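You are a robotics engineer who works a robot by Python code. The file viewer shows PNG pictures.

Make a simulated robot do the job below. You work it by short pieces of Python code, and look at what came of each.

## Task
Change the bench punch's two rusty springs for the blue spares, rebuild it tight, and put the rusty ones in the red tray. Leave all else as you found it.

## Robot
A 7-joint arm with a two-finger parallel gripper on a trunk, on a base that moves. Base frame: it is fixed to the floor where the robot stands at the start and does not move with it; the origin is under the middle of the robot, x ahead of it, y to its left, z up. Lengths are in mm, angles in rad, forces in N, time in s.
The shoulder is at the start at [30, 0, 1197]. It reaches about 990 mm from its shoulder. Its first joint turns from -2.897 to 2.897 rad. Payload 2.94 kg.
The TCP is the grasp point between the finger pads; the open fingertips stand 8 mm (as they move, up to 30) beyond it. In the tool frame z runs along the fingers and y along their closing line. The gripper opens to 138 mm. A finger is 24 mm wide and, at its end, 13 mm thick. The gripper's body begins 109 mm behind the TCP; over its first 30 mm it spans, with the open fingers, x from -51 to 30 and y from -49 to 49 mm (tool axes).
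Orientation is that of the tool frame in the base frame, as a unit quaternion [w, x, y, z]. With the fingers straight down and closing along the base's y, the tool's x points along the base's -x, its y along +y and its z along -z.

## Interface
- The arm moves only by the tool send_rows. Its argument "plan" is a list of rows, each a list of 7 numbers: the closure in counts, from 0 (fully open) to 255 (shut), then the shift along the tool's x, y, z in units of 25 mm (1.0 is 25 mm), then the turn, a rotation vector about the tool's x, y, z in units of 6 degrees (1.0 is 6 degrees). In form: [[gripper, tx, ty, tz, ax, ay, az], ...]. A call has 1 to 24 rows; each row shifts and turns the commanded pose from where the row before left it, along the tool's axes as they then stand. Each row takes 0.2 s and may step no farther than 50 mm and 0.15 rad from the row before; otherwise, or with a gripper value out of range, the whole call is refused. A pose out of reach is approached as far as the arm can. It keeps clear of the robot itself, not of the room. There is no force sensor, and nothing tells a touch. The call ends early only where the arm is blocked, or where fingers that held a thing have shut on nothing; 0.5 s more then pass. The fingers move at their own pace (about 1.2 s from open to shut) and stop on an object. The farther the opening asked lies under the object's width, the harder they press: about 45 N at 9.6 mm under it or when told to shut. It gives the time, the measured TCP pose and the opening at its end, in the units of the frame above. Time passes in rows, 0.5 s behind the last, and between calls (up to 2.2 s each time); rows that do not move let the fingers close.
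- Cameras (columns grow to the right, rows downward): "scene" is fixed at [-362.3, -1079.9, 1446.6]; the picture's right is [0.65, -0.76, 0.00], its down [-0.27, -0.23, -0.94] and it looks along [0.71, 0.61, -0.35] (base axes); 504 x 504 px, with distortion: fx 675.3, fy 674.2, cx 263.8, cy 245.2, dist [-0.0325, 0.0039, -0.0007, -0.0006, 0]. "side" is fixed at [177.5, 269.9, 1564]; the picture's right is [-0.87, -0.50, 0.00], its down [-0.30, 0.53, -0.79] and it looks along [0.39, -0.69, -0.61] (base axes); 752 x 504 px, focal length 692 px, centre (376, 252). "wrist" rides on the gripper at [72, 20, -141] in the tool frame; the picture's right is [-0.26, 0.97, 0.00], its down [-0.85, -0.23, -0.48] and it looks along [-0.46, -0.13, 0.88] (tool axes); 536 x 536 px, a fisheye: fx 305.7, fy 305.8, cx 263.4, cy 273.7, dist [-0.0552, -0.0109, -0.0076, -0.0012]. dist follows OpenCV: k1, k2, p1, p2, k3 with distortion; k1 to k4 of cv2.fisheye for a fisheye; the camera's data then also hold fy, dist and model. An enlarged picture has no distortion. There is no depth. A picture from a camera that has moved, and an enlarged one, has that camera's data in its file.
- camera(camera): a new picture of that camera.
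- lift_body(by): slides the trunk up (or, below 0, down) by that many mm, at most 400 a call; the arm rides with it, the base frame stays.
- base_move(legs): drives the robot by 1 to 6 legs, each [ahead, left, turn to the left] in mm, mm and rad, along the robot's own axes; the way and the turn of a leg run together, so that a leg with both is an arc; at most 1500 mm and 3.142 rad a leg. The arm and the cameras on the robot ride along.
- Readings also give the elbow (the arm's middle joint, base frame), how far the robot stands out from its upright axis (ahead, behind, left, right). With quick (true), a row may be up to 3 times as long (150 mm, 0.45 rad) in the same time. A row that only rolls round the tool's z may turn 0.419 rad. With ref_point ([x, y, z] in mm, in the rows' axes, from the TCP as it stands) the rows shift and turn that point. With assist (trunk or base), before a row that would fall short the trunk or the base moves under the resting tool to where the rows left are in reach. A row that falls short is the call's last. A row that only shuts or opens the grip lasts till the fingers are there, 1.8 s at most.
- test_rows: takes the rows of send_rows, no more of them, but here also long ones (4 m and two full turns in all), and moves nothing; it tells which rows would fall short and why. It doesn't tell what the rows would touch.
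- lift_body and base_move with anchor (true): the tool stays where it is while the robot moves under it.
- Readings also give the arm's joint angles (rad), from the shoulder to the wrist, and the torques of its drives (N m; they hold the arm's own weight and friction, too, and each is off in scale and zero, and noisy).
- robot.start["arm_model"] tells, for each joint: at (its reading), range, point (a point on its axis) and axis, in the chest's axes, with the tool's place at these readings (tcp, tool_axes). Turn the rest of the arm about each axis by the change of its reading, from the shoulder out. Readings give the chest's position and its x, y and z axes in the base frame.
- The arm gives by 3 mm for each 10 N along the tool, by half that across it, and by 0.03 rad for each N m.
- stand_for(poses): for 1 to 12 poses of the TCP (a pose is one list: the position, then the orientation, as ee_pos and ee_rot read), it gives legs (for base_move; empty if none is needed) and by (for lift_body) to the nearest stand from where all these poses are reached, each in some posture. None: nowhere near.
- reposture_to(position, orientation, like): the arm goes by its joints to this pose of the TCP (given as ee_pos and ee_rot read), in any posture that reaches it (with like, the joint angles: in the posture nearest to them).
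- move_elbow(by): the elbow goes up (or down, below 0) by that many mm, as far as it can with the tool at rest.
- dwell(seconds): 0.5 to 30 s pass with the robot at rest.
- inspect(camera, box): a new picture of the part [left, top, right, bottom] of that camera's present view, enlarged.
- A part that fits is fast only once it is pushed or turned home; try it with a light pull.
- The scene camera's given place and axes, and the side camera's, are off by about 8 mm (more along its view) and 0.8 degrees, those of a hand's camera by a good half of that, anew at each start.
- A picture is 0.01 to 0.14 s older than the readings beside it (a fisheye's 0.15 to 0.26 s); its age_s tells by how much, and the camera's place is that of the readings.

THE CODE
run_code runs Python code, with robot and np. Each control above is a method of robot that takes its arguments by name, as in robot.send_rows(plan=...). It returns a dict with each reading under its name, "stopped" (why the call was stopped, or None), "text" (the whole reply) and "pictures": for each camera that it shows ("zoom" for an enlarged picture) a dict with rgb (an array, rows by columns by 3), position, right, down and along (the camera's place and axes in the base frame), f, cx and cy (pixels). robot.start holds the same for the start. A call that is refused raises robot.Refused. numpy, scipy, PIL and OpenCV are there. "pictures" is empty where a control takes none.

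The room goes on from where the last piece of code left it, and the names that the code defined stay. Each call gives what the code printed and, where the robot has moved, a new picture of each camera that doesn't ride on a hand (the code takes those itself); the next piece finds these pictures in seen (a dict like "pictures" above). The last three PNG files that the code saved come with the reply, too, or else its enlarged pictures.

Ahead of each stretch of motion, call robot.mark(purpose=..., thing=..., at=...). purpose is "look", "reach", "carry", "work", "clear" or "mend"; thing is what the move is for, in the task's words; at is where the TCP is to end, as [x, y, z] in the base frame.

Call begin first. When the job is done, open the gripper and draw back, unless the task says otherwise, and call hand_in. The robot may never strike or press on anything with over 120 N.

Request:
begin()

```text
The code runs in /workdir/runs/start0.
clock: 0.0
ee_pos: [123.2, -331.1, 1136.9]
ee_rot: [0.001, 0.0, 1.0, 0.0]
gripper_width: 138.1
joint angles: [-0.59, -1.009, -1.213, 2.128, -0.916, 1.539, -0.33]
joint torques: [-0.3, 8.52, 8.1, -5.3, -0.06, -0.14, 0.11]
elbow: [-199.5, -193.1, 1397.4]
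trunk travel left (down, up): [-417.0, 37.0]
robot x, y, heading: [-0.6, 1.3, 0.004]
stands out: [283.0, 283.0, 283.0, 425.0]
chest position: [-0.3, -0.9, 1196.6]
chest axes: [[1.0, 0.0, 0.0], [0.0, 1.0, 0.0], [0.0, 0.0, 1.0]]
at 0 s; pictures: scene, side
```

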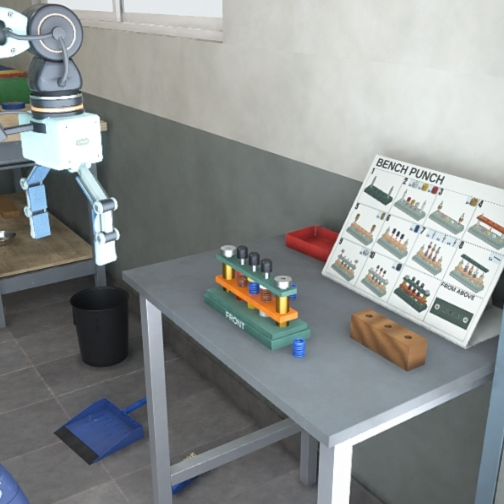

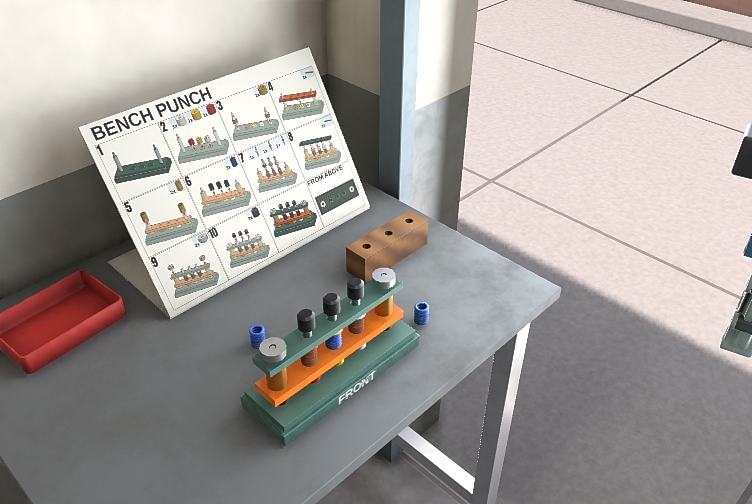

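```python
from PIL import Image
def save(p,name): Image.fromarray(np.asarray(p['rgb']).astype('uint8')).save(name)
r=robot.inspect(camera='side',box=[70,40,380,320]); save(r['pictures']['zoom'],'a.png'); print(r['text']); print({k:v for k,v in r['pictures']['zoom'].items() if k!='rgb'}, r['pictures']['zoom']['rgb'].shape)
r=robot.inspect(camera='side',box=[230,250,450,460]); save(r['pictures']['zoom'],'b.png')
r=robot.inspect(camera='scene',box=[190,230,330,370]); save(r['pictures']['zoom'],'c.png')
print(robot.start['arm_model'])
print({k:v for k,v in robot.start.items() if k not in('pictures','arm_model')})
```

```text
1.80 times; it has an f, cx and cy of its own
{'position': array([ 177.5,  269.9, 1564. ]), 'right': array([-0.8679, -0.4968,  0.    ]), 'down': array([-0.305 ,  0.5329, -0.7893]), 'along': array([ 0.3921, -0.685 , -0.614 ]), 'f': 1246.3, 'cx': 647.8, 'cy': 381.6, 'age_s': 0.121} (504, 752, 3)
{'at': [-0.5901, -1.00863, -1.21265, 2.12756, -0.91543, 1.5399, -0.32987], 'range': [[-2.86234, 2.86234], [-1.46608, 2.05949], [-2.56563, 2.56563], [0.03491, 2.56563], [-2.86234, 2.86234], [-2.00713, 2.00713], [-3.00197, 3.00197]], 'point': [[30.0, 0.0, -140.0], [30.0, 0.0, 0.0], [-45.9, -50.9, 57.6], [-200.0, -192.5, 202.0], [-102.2, -254.7, 219.5], [122.8, -331.7, 212.4], [122.9, -331.7, 142.4]], 'axis': [[0.0, 0.0, -1.0], [-0.5564, 0.8309, 0.0], [-0.703, -0.4708, 0.533], [0.2198, 0.569, 0.7924], [0.9457, -0.3237, -0.0299], [0.3238, 0.9461, -0.0002], [0.0009, -0.0005, -1.0]], 'slides': [False, False, False, False, False, False, False], 'tcp': [123.1, -331.8, -59.6], 'tool_axes': [[-1.0, 0.0, -0.0009], [0.0, 1.0, -0.0005], [0.0009, -0.0005, -1.0]]}
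{'stopped': None, 'text': 'clock: 0.0\nee_pos: [123.2, -331.1, 1136.9]\nee_rot: [0.001, 0.0, 1.0, 0.0]\ngripper_width: 138.1\njoint angles: [-0.59, -1.009, -1.213, 2.128, -0.916, 1.539, -0.33]\njoint torques: [-0.3, 8.52, 8.1, -5.3, -0.06, -0.14, 0.11]\nelbow: [-199.5, -193.1, 1397.4]\ntrunk travel left (down, up): [-417.0, 37.0]\nrobot x, y, heading: [-0.6, 1.3, 0.004]\nstands out: [283.0, 283.0, 283.0, 425.0]\nchest position: [-0.3, -0.9, 1196.6]\nchest axes: [[1.0, 0.0, 0.0], [0.0, 1.0, 0.0], [0.0, 0.0, 1.0]]', 'clock': 0.0, 'ee_pos': [123.2, -331.1, 1136.9], 'ee_rot': [0.001, 0.0, 1.0, 0.0], 'gripper_width': 138.1, 'joint angles': [-0.59, -1.009, -1.213, 2.128, -0.916, 1.539, -0.33], 'joint torques': [-0.3, 8.52, 8.1, -5.3, -0.06, -0.14, 0.11], 'elbow': [-199.5, -193.1, 1397.4], 'trunk travel left (down, up)': [-417.0, 37.0], 'robot x, y, heading': [-0.6, 1.3, 0.004], 'stands out': [283.0, 283.0, 283.0, 425.0], 'chest position': [-0.3, -0.9, 1196.6], 'chest axes': [[1.0, 0.0, 0.0], [0.0, 1.0, 0.0], [0.0, 0.0, 1.0]]}
at 0 s; pictures: a.png, b.png, c.png
```

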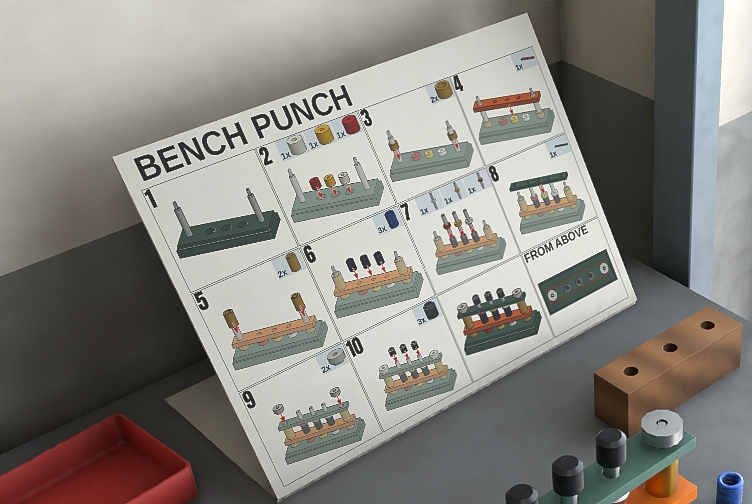

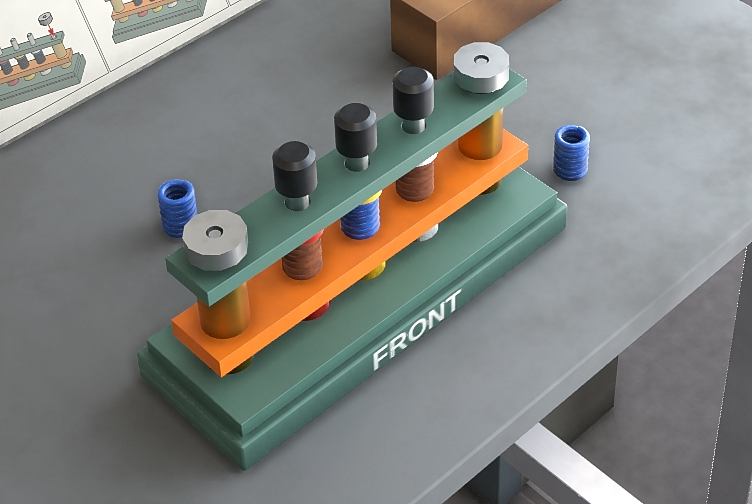

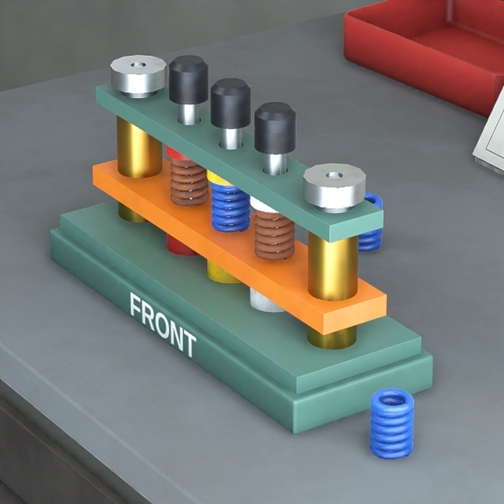

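```python
def Z(cam,box,name,up=1):
    p=robot.inspect(camera=cam,box=box)['pictures']['zoom']
    im=Image.fromarray(np.asarray(p['rgb']).astype('uint8'))
    if up!=1: im=im.resize((int(im.width*up),int(im.height*up)),Image.LANCZOS)
    im.save(name); return p
Z('side',[165,80,285,170],'a.png',1.6);Z('side',[190,130,310,220],'b.png',1.6);Z('side',[160,200,290,310],'c.png',1.6);
```

```text
at 0 s; pictures: a.png, b.png, c.png
```

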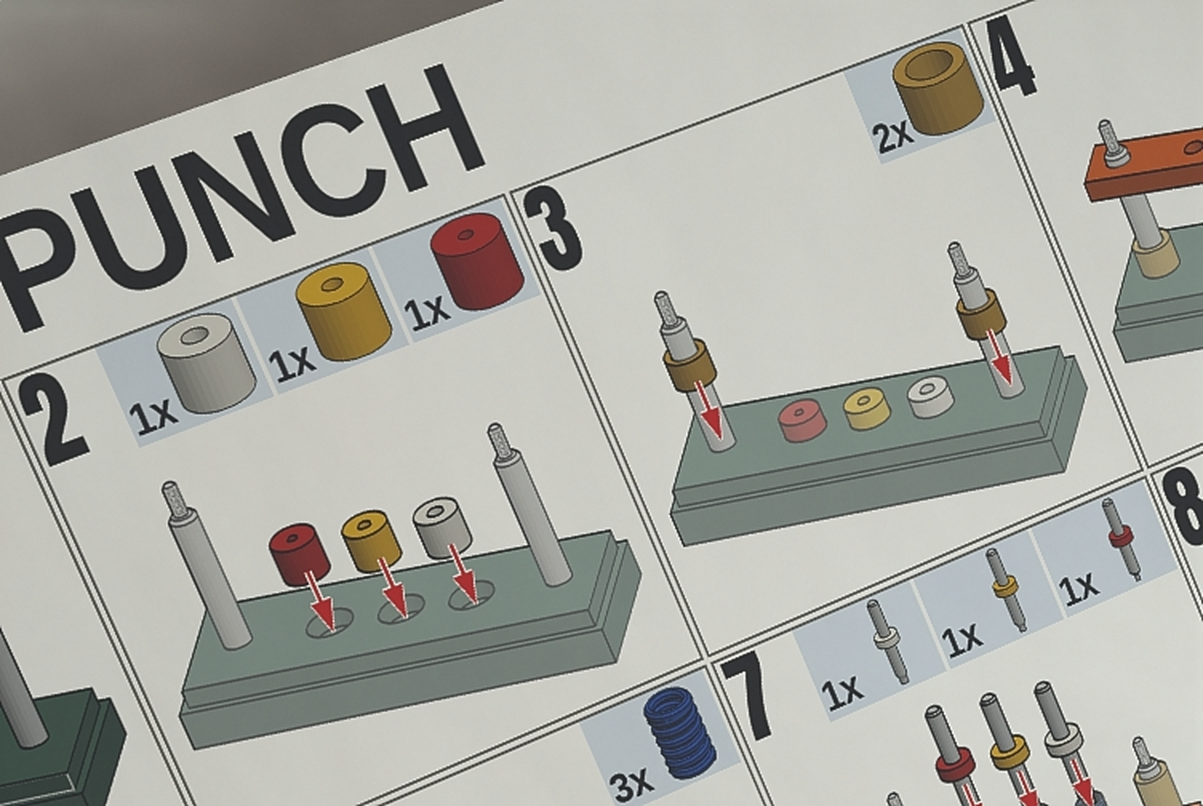

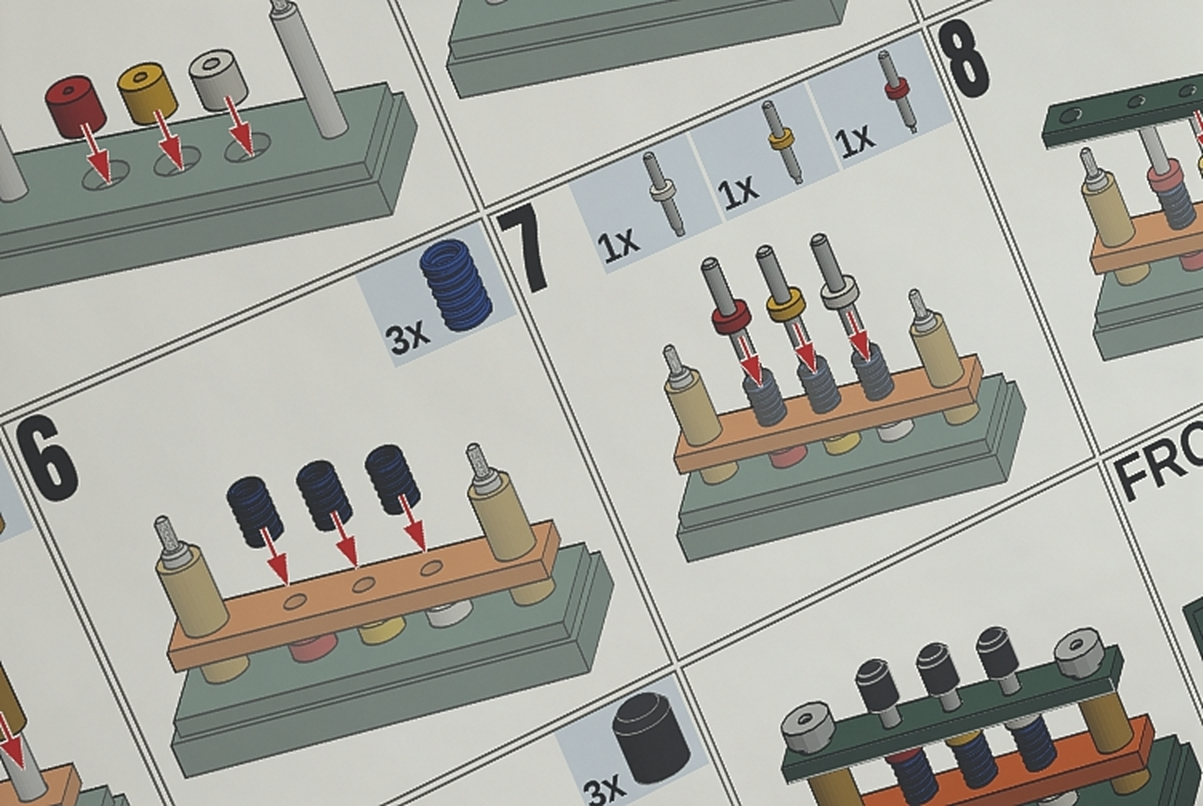

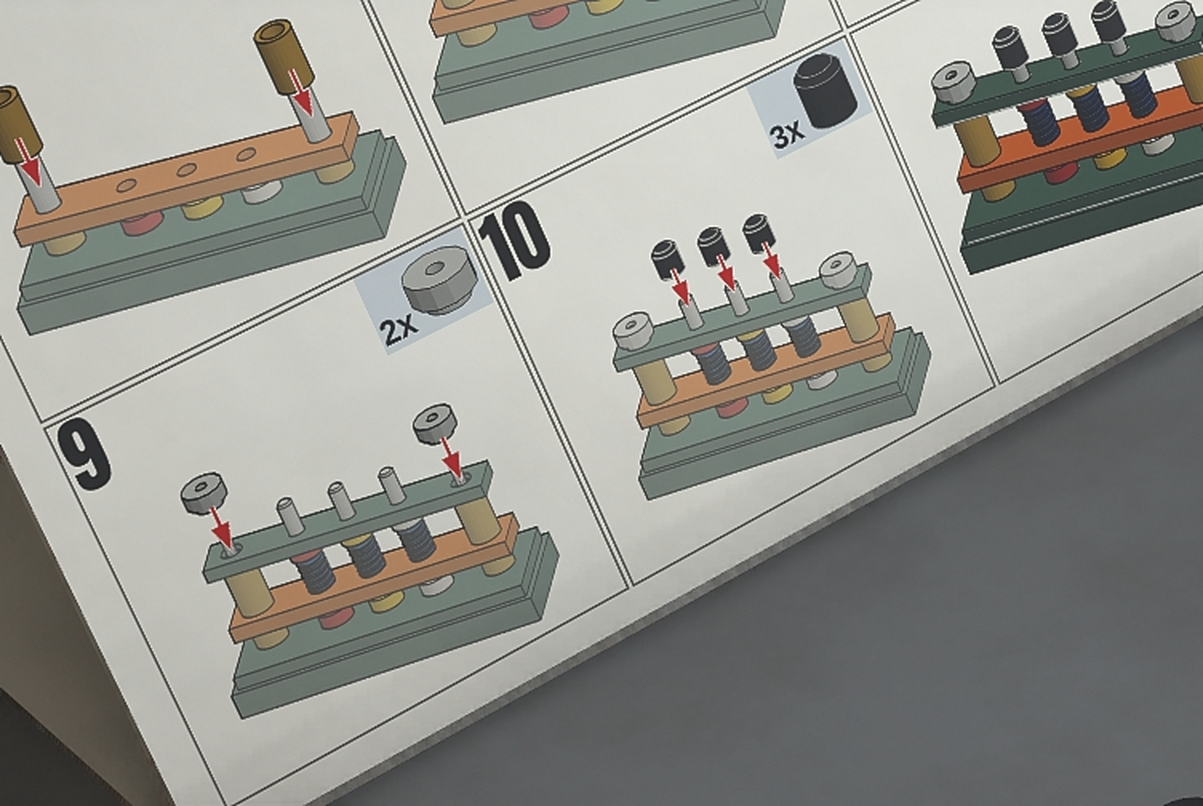

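```python
Z('side',[260,60,370,175],'a.png',1.6);Z('side',[255,160,375,245],'b.png',1.6);Z('scene',[320,150,504,350],'c.png',2);
```

```text
at 0 s; pictures: a.png, b.png, c.png
```

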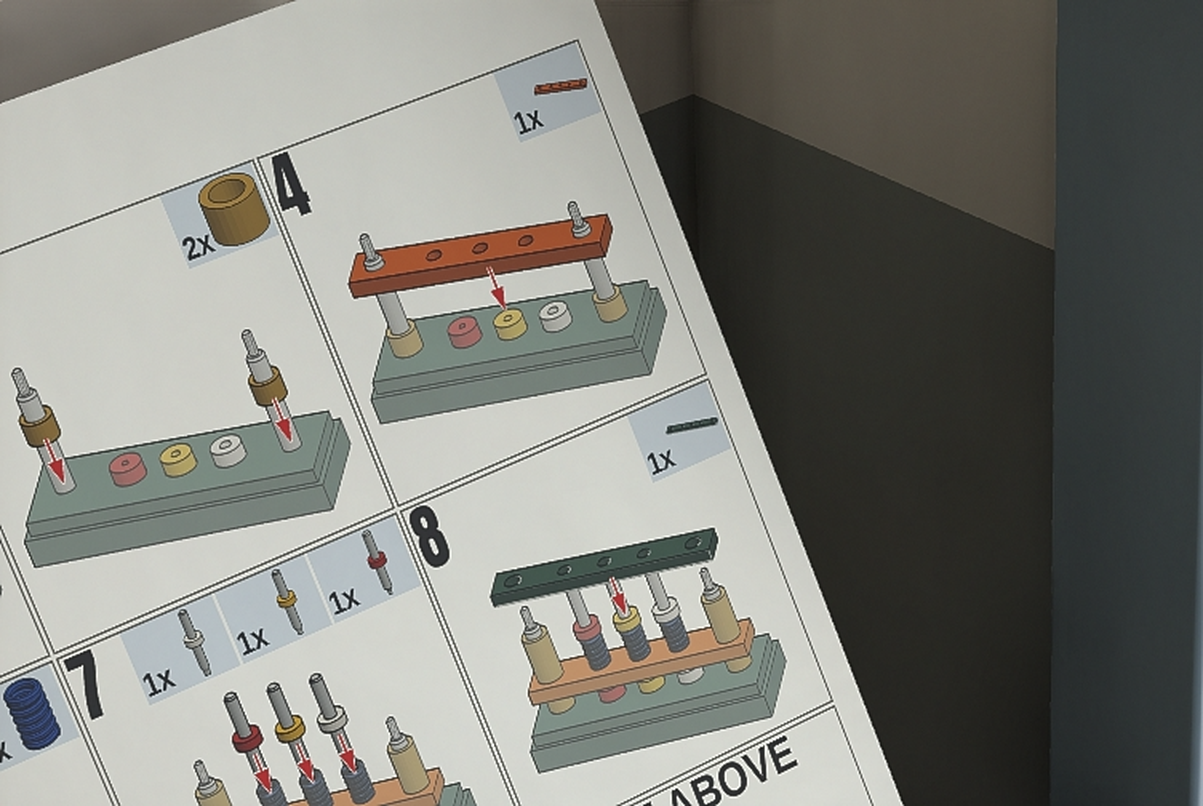

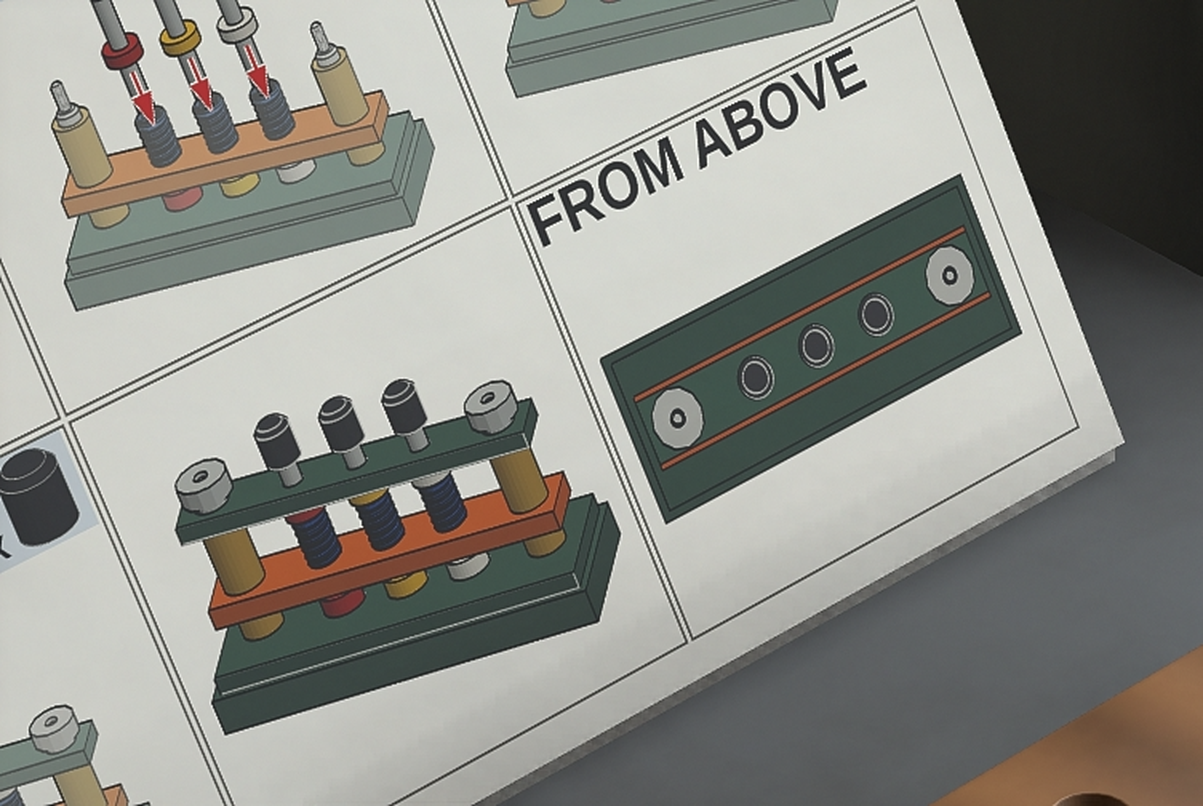

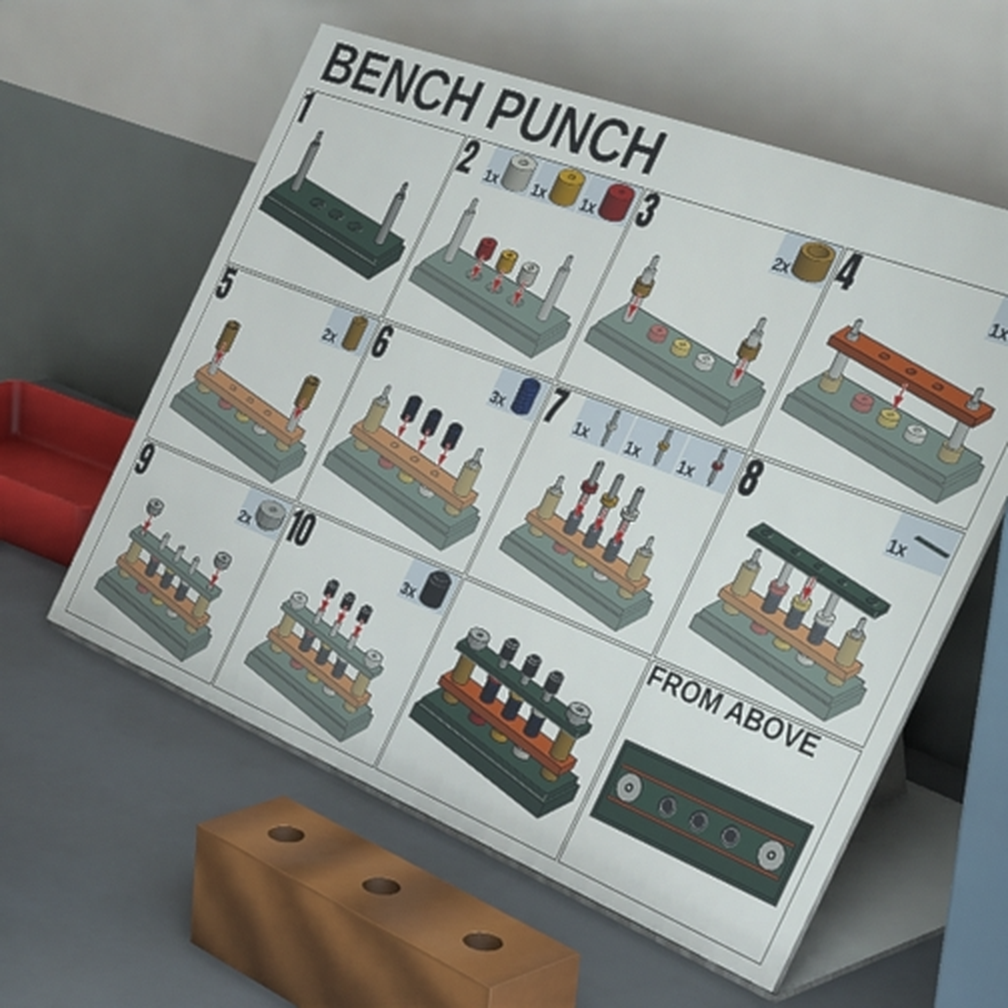

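```python
P={}
P['s1']=Z('side',[230,255,440,450],'a.png',2);P['c1']=Z('scene',[198,238,322,362],'b.png',2.5)
w=robot.camera(camera='wrist'); print(w['text']); p=w['pictures']['wrist']; print({k:v for k,v in p.items() if k!='rgb'}); save(p,'c.png')
print({k:v for k,v in robot.start['pictures']['scene'].items() if k!='rgb'})
print({k:v for k,v in P['c1'].items() if k!='rgb'})
```

```text
taken
{'position': array([  49.7, -312.8, 1278.3]), 'right': array([ 2.617e-01,  9.652e-01, -9.000e-04]), 'down': array([ 0.8488, -0.2297,  0.4764]), 'along': array([ 0.4596, -0.1254, -0.8792]), 'f': 305.7, 'cx': 263.4, 'cy': 273.7, 'fy': 305.8, 'dist': array([-0.0552, -0.0109, -0.0076, -0.0012]), 'model': 'fisheye', 'age_s': 0.22}
{'position': array([ -362.3, -1079.9,  1446.6]), 'right': array([ 0.6497, -0.7602,  0.    ]), 'down': array([-0.2659, -0.2273, -0.9368]), 'along': array([ 0.7122,  0.6087, -0.3498]), 'f': 675.3, 'cx': 263.8, 'cy': 245.2, 'fy': 674.2, 'dist': array([-0.0325,  0.0039, -0.0007, -0.0006,  0.    ]), 'model': 'radial', 'age_s': 0.115}
{'position': array([ -362.3, -1079.9,  1446.6]), 'right': array([ 0.6497, -0.7602,  0.    ]), 'down': array([-0.2659, -0.2273, -0.9368]), 'along': array([ 0.7122,  0.6087, -0.3498]), 'f': 2736.5, 'cx': 267.2, 'cy': 29.1, 'age_s': 0.115}
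at 0 s; pictures: a.png, b.png, c.png
```

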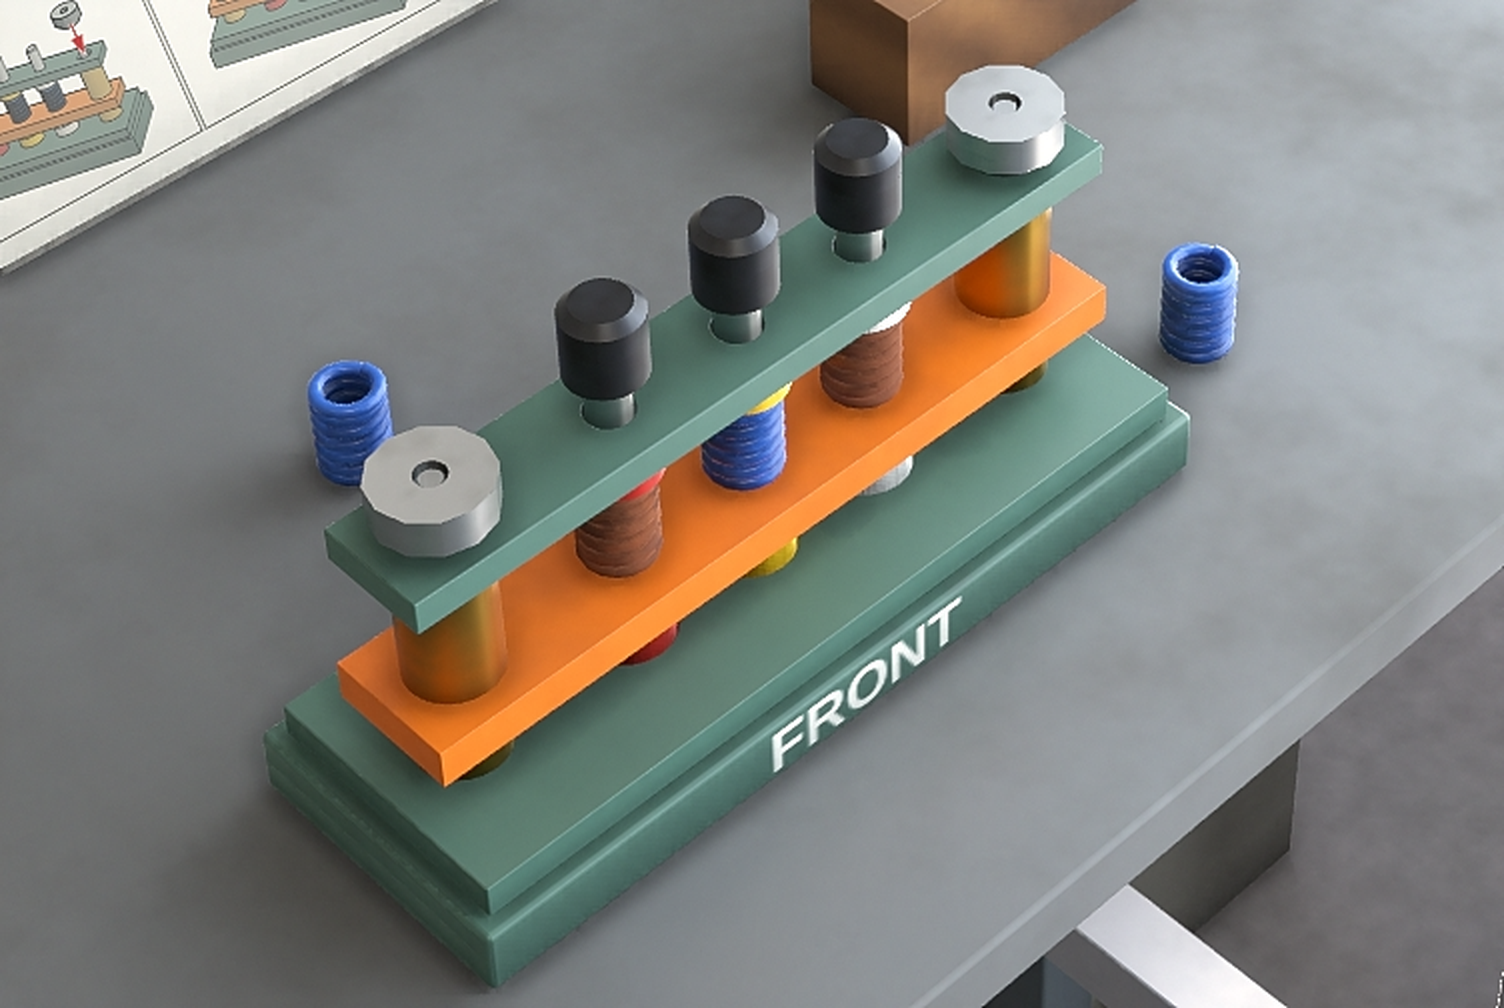

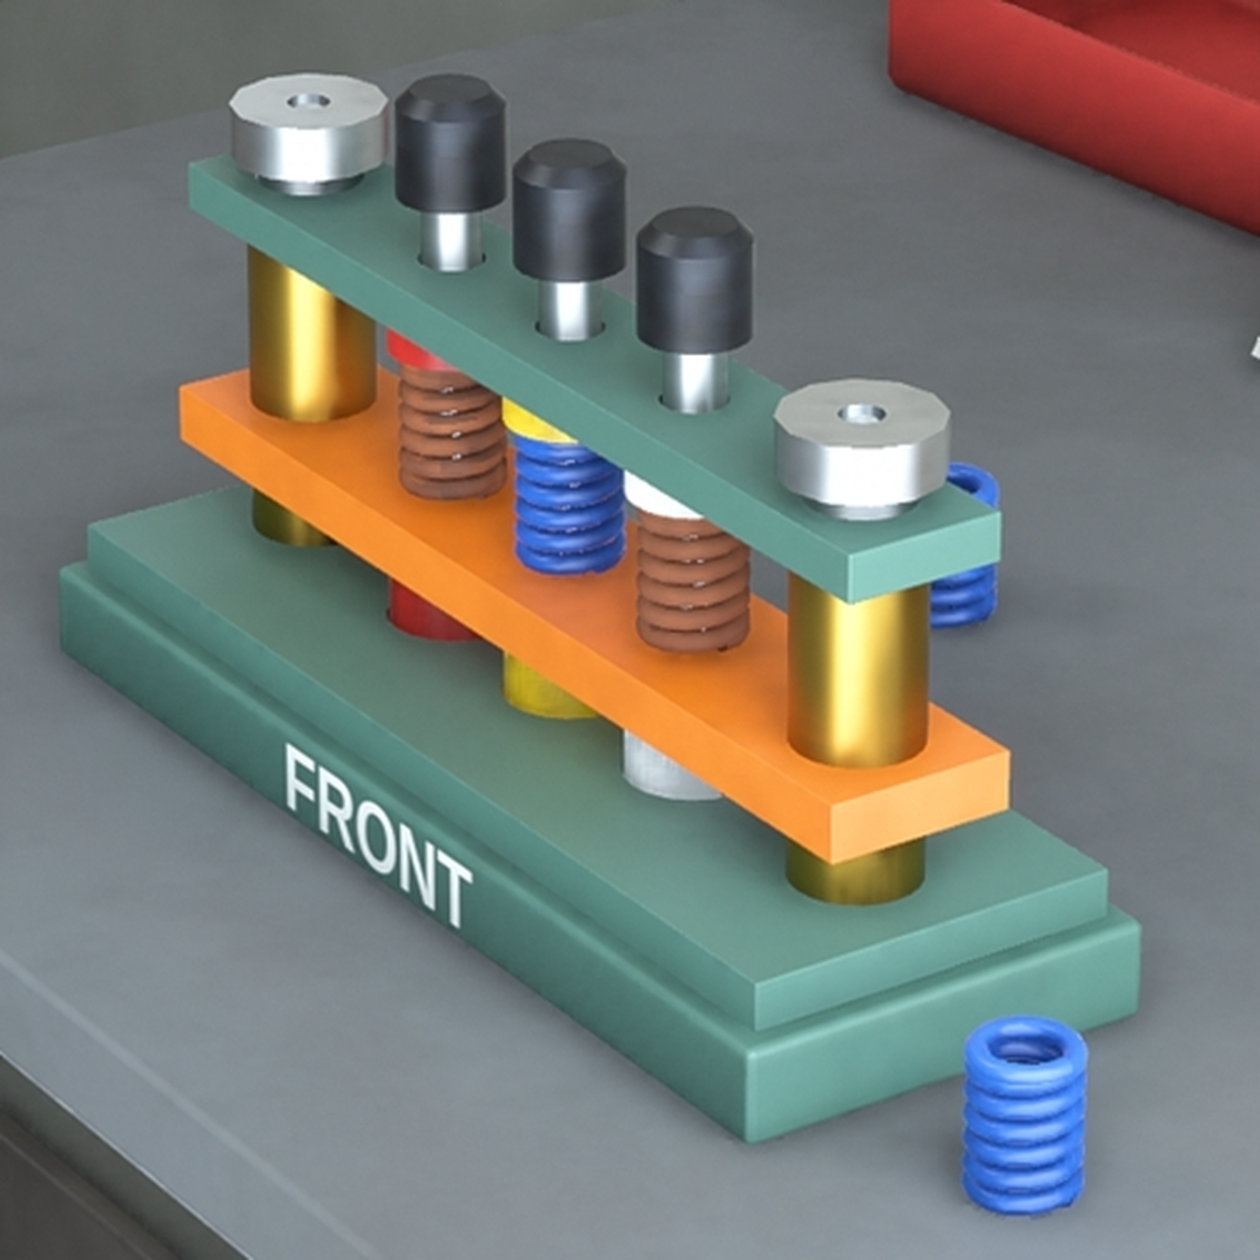

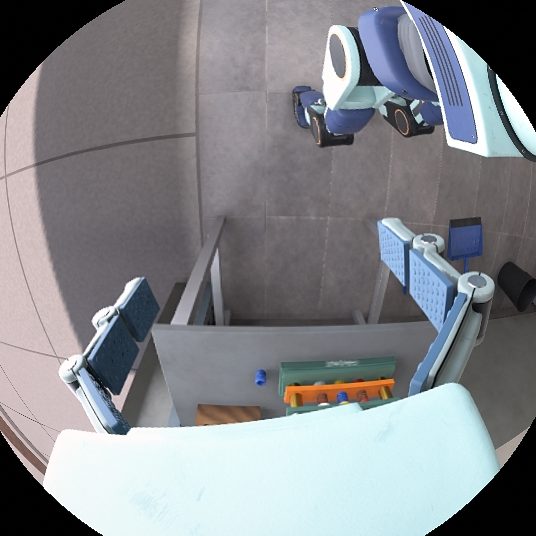

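```python
import cv2
from scipy.spatial.transform import Rotation as Rot
from scipy.optimize import least_squares
np.set_printoptions(precision=2,suppress=True,linewidth=150)
def ray(p,u,v,up=1):
    u=(u+0.5)/up-0.5; v=(v+0.5)/up-0.5
    if 'dist' in p:
        K=np.array([[p['f'],0,p['cx']],[0,p['fy'],p['cy']],[0,0,1]])
        pt=np.array([[[u,v]]],float)
        x,y=(cv2.fisheye.undistortPoints(pt,K,np.array(p['dist'])) if p['model']=='fisheye' else cv2.undistortPoints(pt,K,np.array(p['dist'])))[0,0]
    else: x=(u-p['cx'])/p['f']; y=(v-p['cy'])/p['f']
    d=np.array(p['along'])+x*np.array(p['right'])+y*np.array(p['down'])
    return np.array(p['position'],float),d/np.linalg.norm(d)
def tri(rays):
    A=np.zeros((3,3));b=np.zeros(3)
    for o,d in rays:
        M=np.eye(3)-np.outer(d,d);A+=M;b+=M@o
    X=np.linalg.solve(A,b)
    return X,[round(float(np.linalg.norm(np.cross(X-o,d))),2) for o,d in rays]
def atz(r,z): o,d=r; return o+d*(z-o[2])/d[2]
pairs={'nutL':((430,474),(309,101)),'nutR':((1005,102),(862,414)),
'kR':((602,299),(450,90)),'kY':((733,216),(570,155)),'kW':((858,137),(696,222)),
'tp_FL':((414,603),(189,165)),'tp_FR':((1102,148),(849,556)),'tp_BR':((1068,123),(1000,513)),
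'or_FL':((441,752),(180,387)),'or_FR':((1105,287),(832,805)),
'b2_FL':((489,889),(88,526)),'b2_FR':((1167,390),(756,984)),
'b0_FL':((497,988),(61,651)),'b0_FR':((1187,462),(749,1143)),
'sp1':((1199,265),(1026,1043)),'sp2':((347,385),(955,482))}
del pairs['tp_BR']
T={}
for k,(a,b) in pairs.items():
    X,e=tri([ray(P['s1'],*a,2),ray(P['c1'],*b,2.5)]);T[k]=X;print(k,X,e)
P['s2']=Z('side',[335,200,445,290],'a.png',1.6);P['c2']=Z('scene',[340,290,440,390],'b.png',2)
```

```text
nutL [ 579.08 -180.96  956.9 ] [1.92, 1.92]
nutR [ 528.46 -366.63  956.73] [2.29, 2.29]
kR [ 564.57 -233.39  976.6 ] [2.32, 2.32]
kY [ 553.6  -274.28  976.48] [2.32, 2.32]
kW [ 542.44 -315.23  976.61] [2.24, 2.24]
tp_FL [ 568.02 -157.59  940.54] [2.23, 2.23]
tp_FR [ 506.81 -381.02  939.86] [1.8, 1.8]
or_FL [ 564.84 -156.28  891.62] [2.01, 2.01]
or_FR [ 503.99 -380.11  891.28] [1.94, 1.94]
b2_FL [ 546.54 -146.28  863.17] [1.69, 1.69]
b2_FR [ 483.39 -379.39  862.78] [1.69, 1.69]
b0_FL [ 542.99 -140.53  833.97] [1.55, 1.55]
b0_FR [ 477.61 -382.88  834.14] [1.83, 1.83]
sp1 [ 498.54 -429.46  862.63] [2.14, 2.14]
sp2 [ 682.68 -267.73  862.48] [1.79, 1.79]
at 0 s; pictures: a.png, b.png
```

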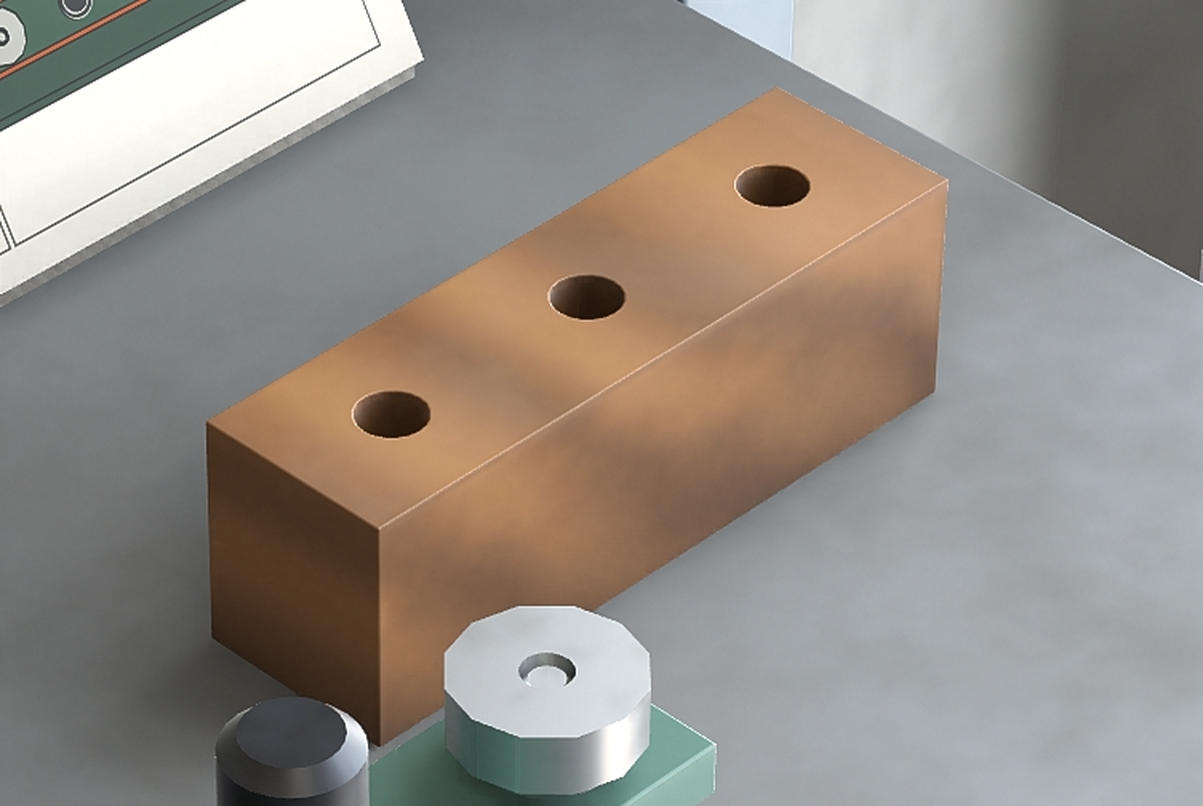

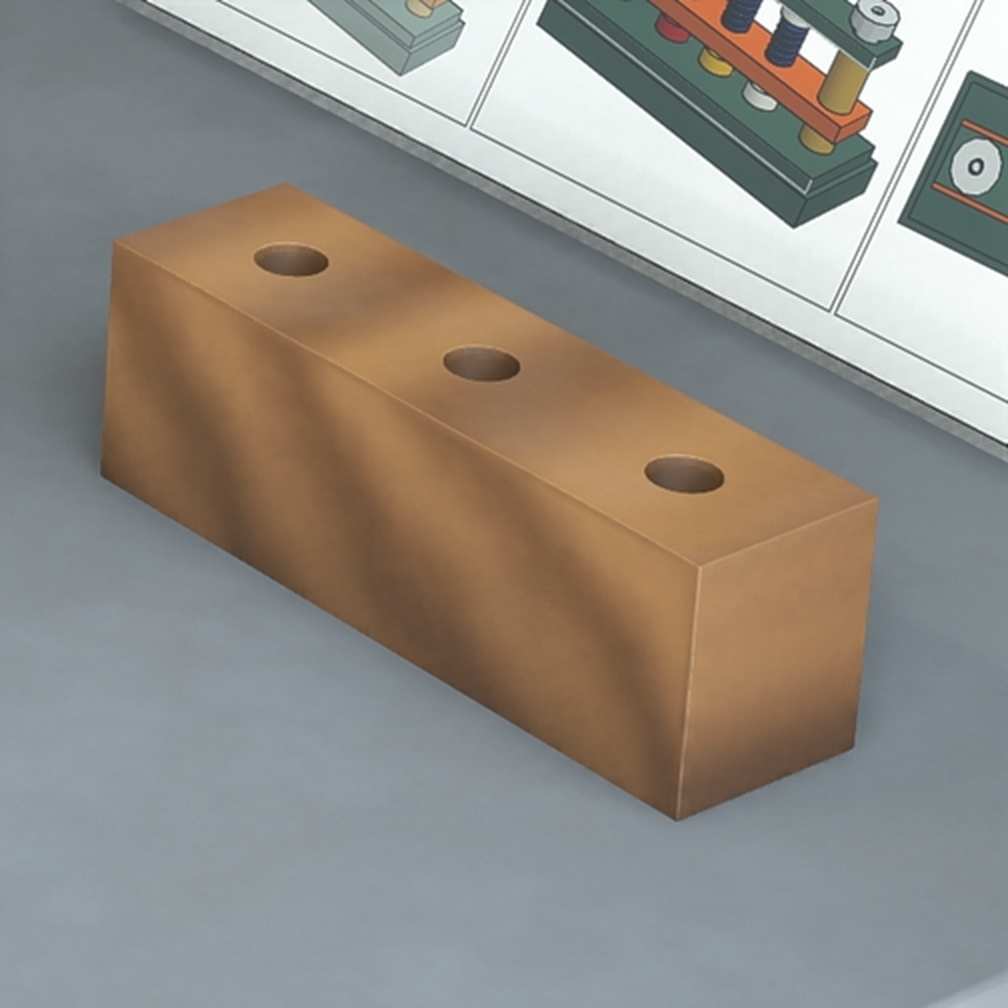

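```python
pairs2={'h1':((391,414),(291,259)),'h2':((586,297),(481,363)),'h3':((772,186),(684,474)),
'w_FL':((380,528),(115,241)),'w_BL':((207,423),(287,182)),'w_FR':((948,180),(700,567)),'w_BR':((778,87),(878,498)),'w0_FR':((935,391),(678,821))}
for k,(a,b) in pairs2.items():
    X,e=tri([ray(P['s2'],*a,1.6),ray(P['c2'],*b,2)]);T[k]=X;print(k,X,e)
S0=robot.start['pictures']
for k,uv in {'tableFR':(560,290),'boardL':(171,318),'boardR':(370,208),'tray1':(29,373),'tray2':(126,316)}.items(): print(k,atz(ray(S0['side'],*uv),834))
for k,uv in {'tableFR':(329,436),'tableFL':(123,271),'boardL':(322,276),'boardR':(466,349)}.items(): print(k,atz(ray(S0['scene'],*uv),834))
print('board top L',tri([ray(S0['side'],79,126),ray(S0['scene'],376,155)]))
P['s3']=Z('side',[0,250,180,390],'a.png',1.6);P['c3']=Z('scene',[10,150,135,275],'b.png',2.5);P['c4']=Z('scene',[270,205,360,295],'c.png',2)
```

```text
h1 [ 630.48 -492.36  883.24] [2.54, 2.54]
h2 [ 617.23 -540.98  883.13] [2.61, 2.61]
h3 [ 603.97 -589.68  882.96] [2.62, 2.62]
w_FL [ 615.54 -463.1   883.13] [2.5, 2.5]
w_BL [ 658.13 -473.94  883.09] [2.4, 2.4]
w_FR [ 576.08 -608.26  882.88] [2.51, 2.51]
w_BR [ 618.33 -619.6   882.9 ] [2.67, 2.67]
w0_FR [ 576.23 -608.13  832.85] [2.4, 2.4]
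tableFR [ 338.23 -604.98  834.  ]
boardL [ 834.16 -246.02  834.  ]
boardR [ 719.98 -655.23  834.  ]
tray1 [928.68 -63.   834.  ]
tray2 [ 897.21 -215.06  834.  ]
tableFR [ 333.62 -611.96  834.  ]
tableFL [537.23 125.   834.  ]
boardL [ 817.38 -248.65  834.  ]
boardR [ 710.64 -652.83  834.  ]
board top L (array([ 973.14, -282.35, 1101.79]), [5.16, 5.16])
at 0 s; pictures: a.png, b.png, c.png
```

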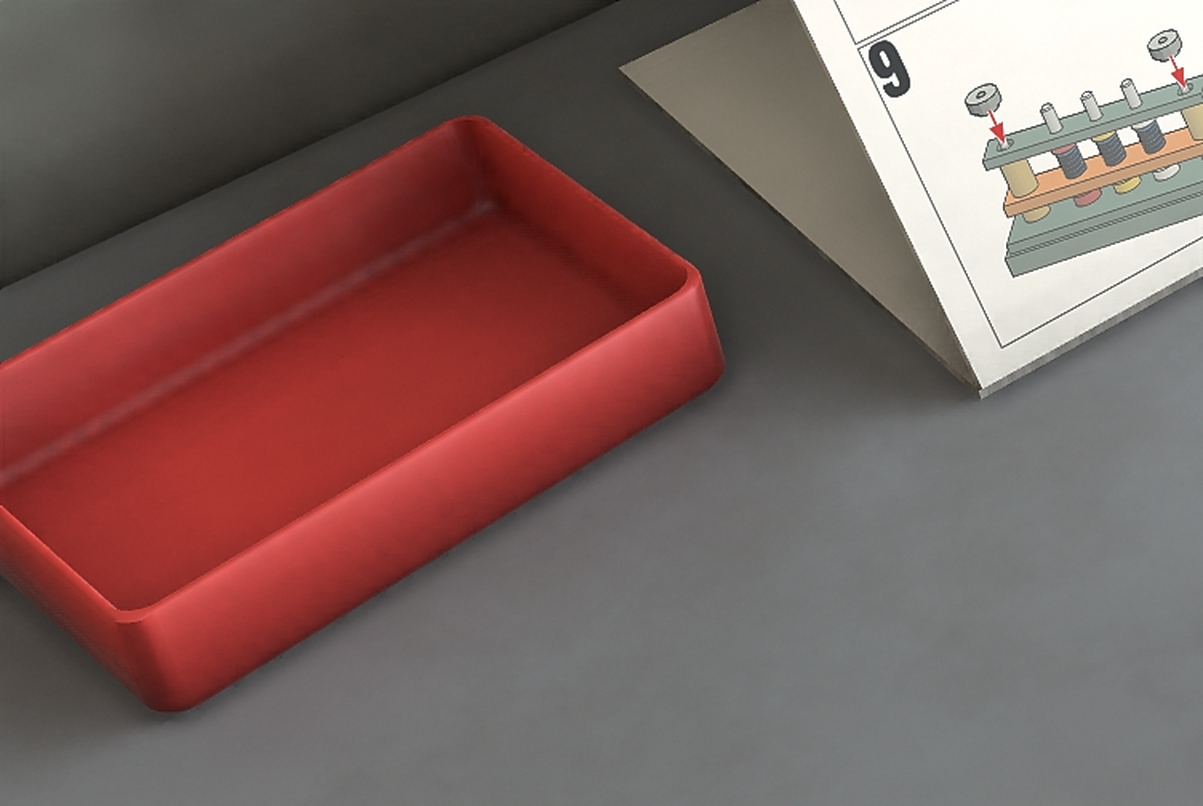

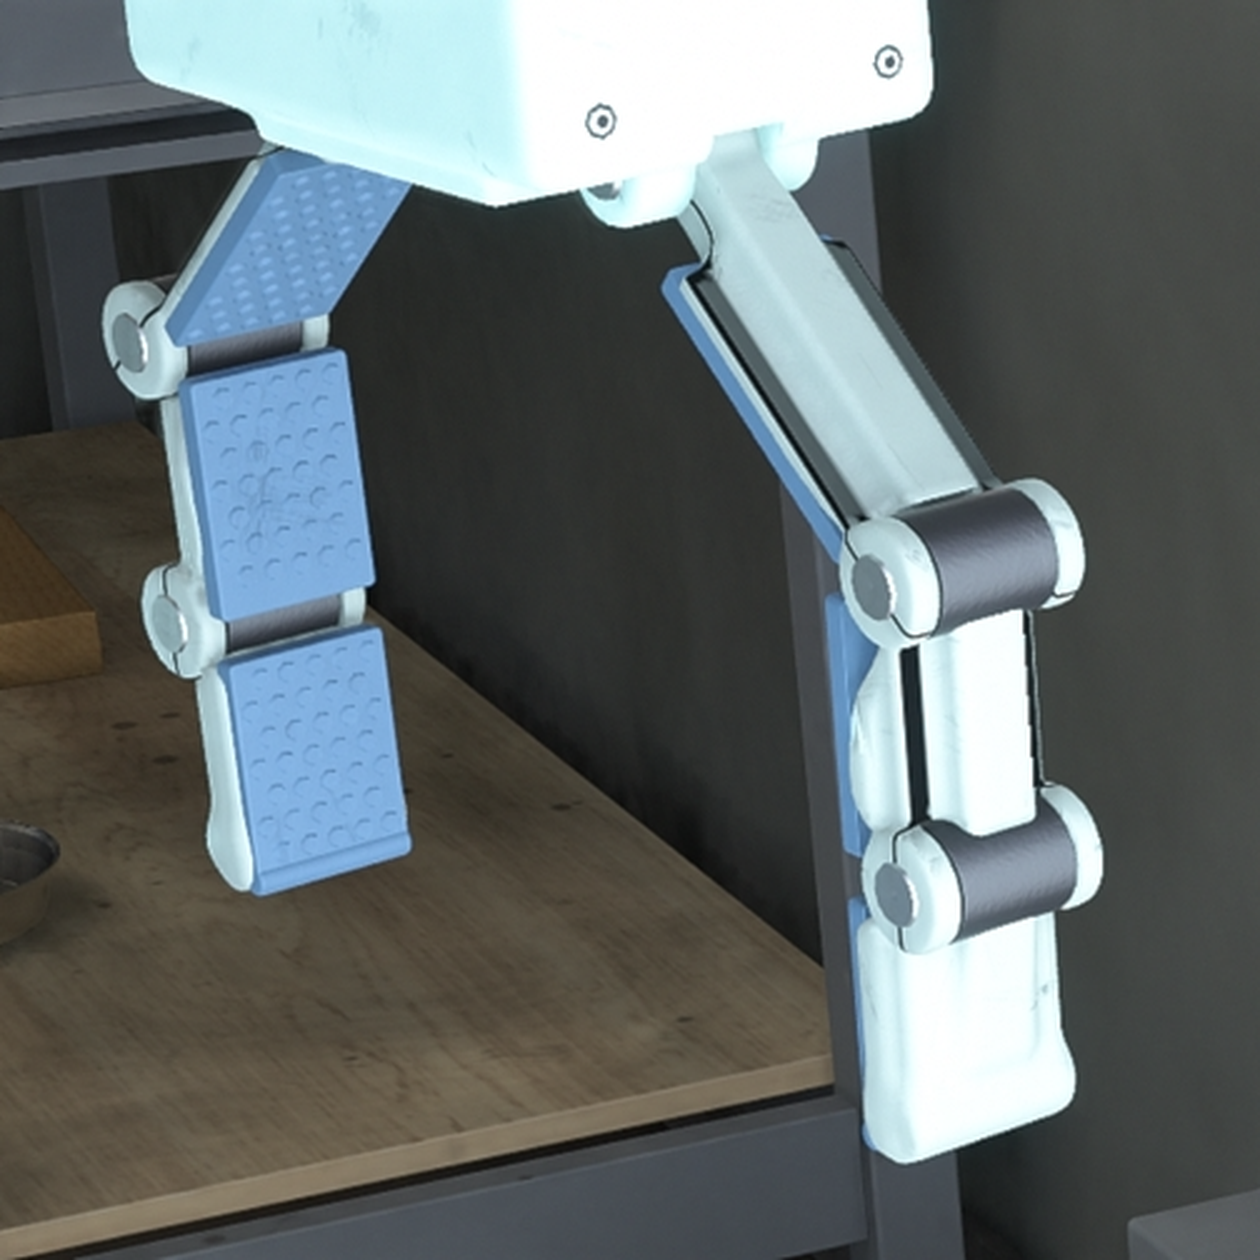

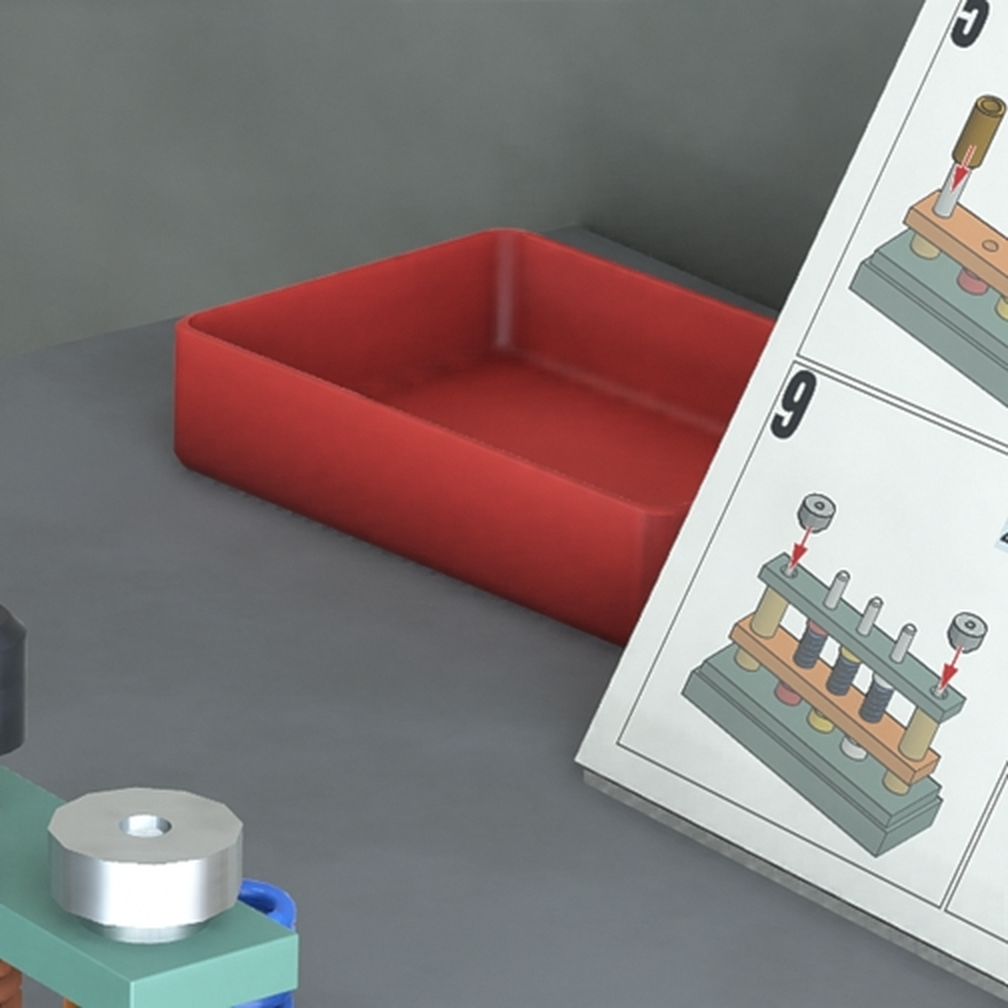

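```python
P['c_start']=Z('scene',[10,90,130,200],'a.png',2.5)
P['w_start']=Z('wrist',[240,330,410,430],'b.png',2)
R_start=dict(robot.start)
robot.mark(purpose='reach',thing='bench punch',at=[170,-452,1137])
r=robot.base_move(legs=[[150,-81,-0.268]]); print(r['text'])
```

```text
clock: 1.7
ee_pos: [168.1, -452.4, 1136.5]
ee_rot: [0.0, 0.135, 0.991, 0.0]
gripper_width: 138.1
joint angles: [-0.59, -1.009, -1.213, 2.128, -0.915, 1.539, -0.33]
joint torques: [-0.74, 7.75, 8.53, -4.81, -0.06, -0.15, 0.15]
elbow: [-104.0, -232.2, 1397.6]
trunk travel left (down, up): [-417.0, 37.0]
robot x, y, heading: [137.6, -102.9, -0.273]
stands out: [283.0, 283.0, 283.0, 425.0]
chest position: [136.8, -99.0, 1197.6]
chest axes: [[0.9642, -0.265, -0.0001], [0.265, 0.9642, 0.0001], [0.0001, -0.0002, 1.0]]
at 2 s; pictures: scene, side, a.png, b.png
```

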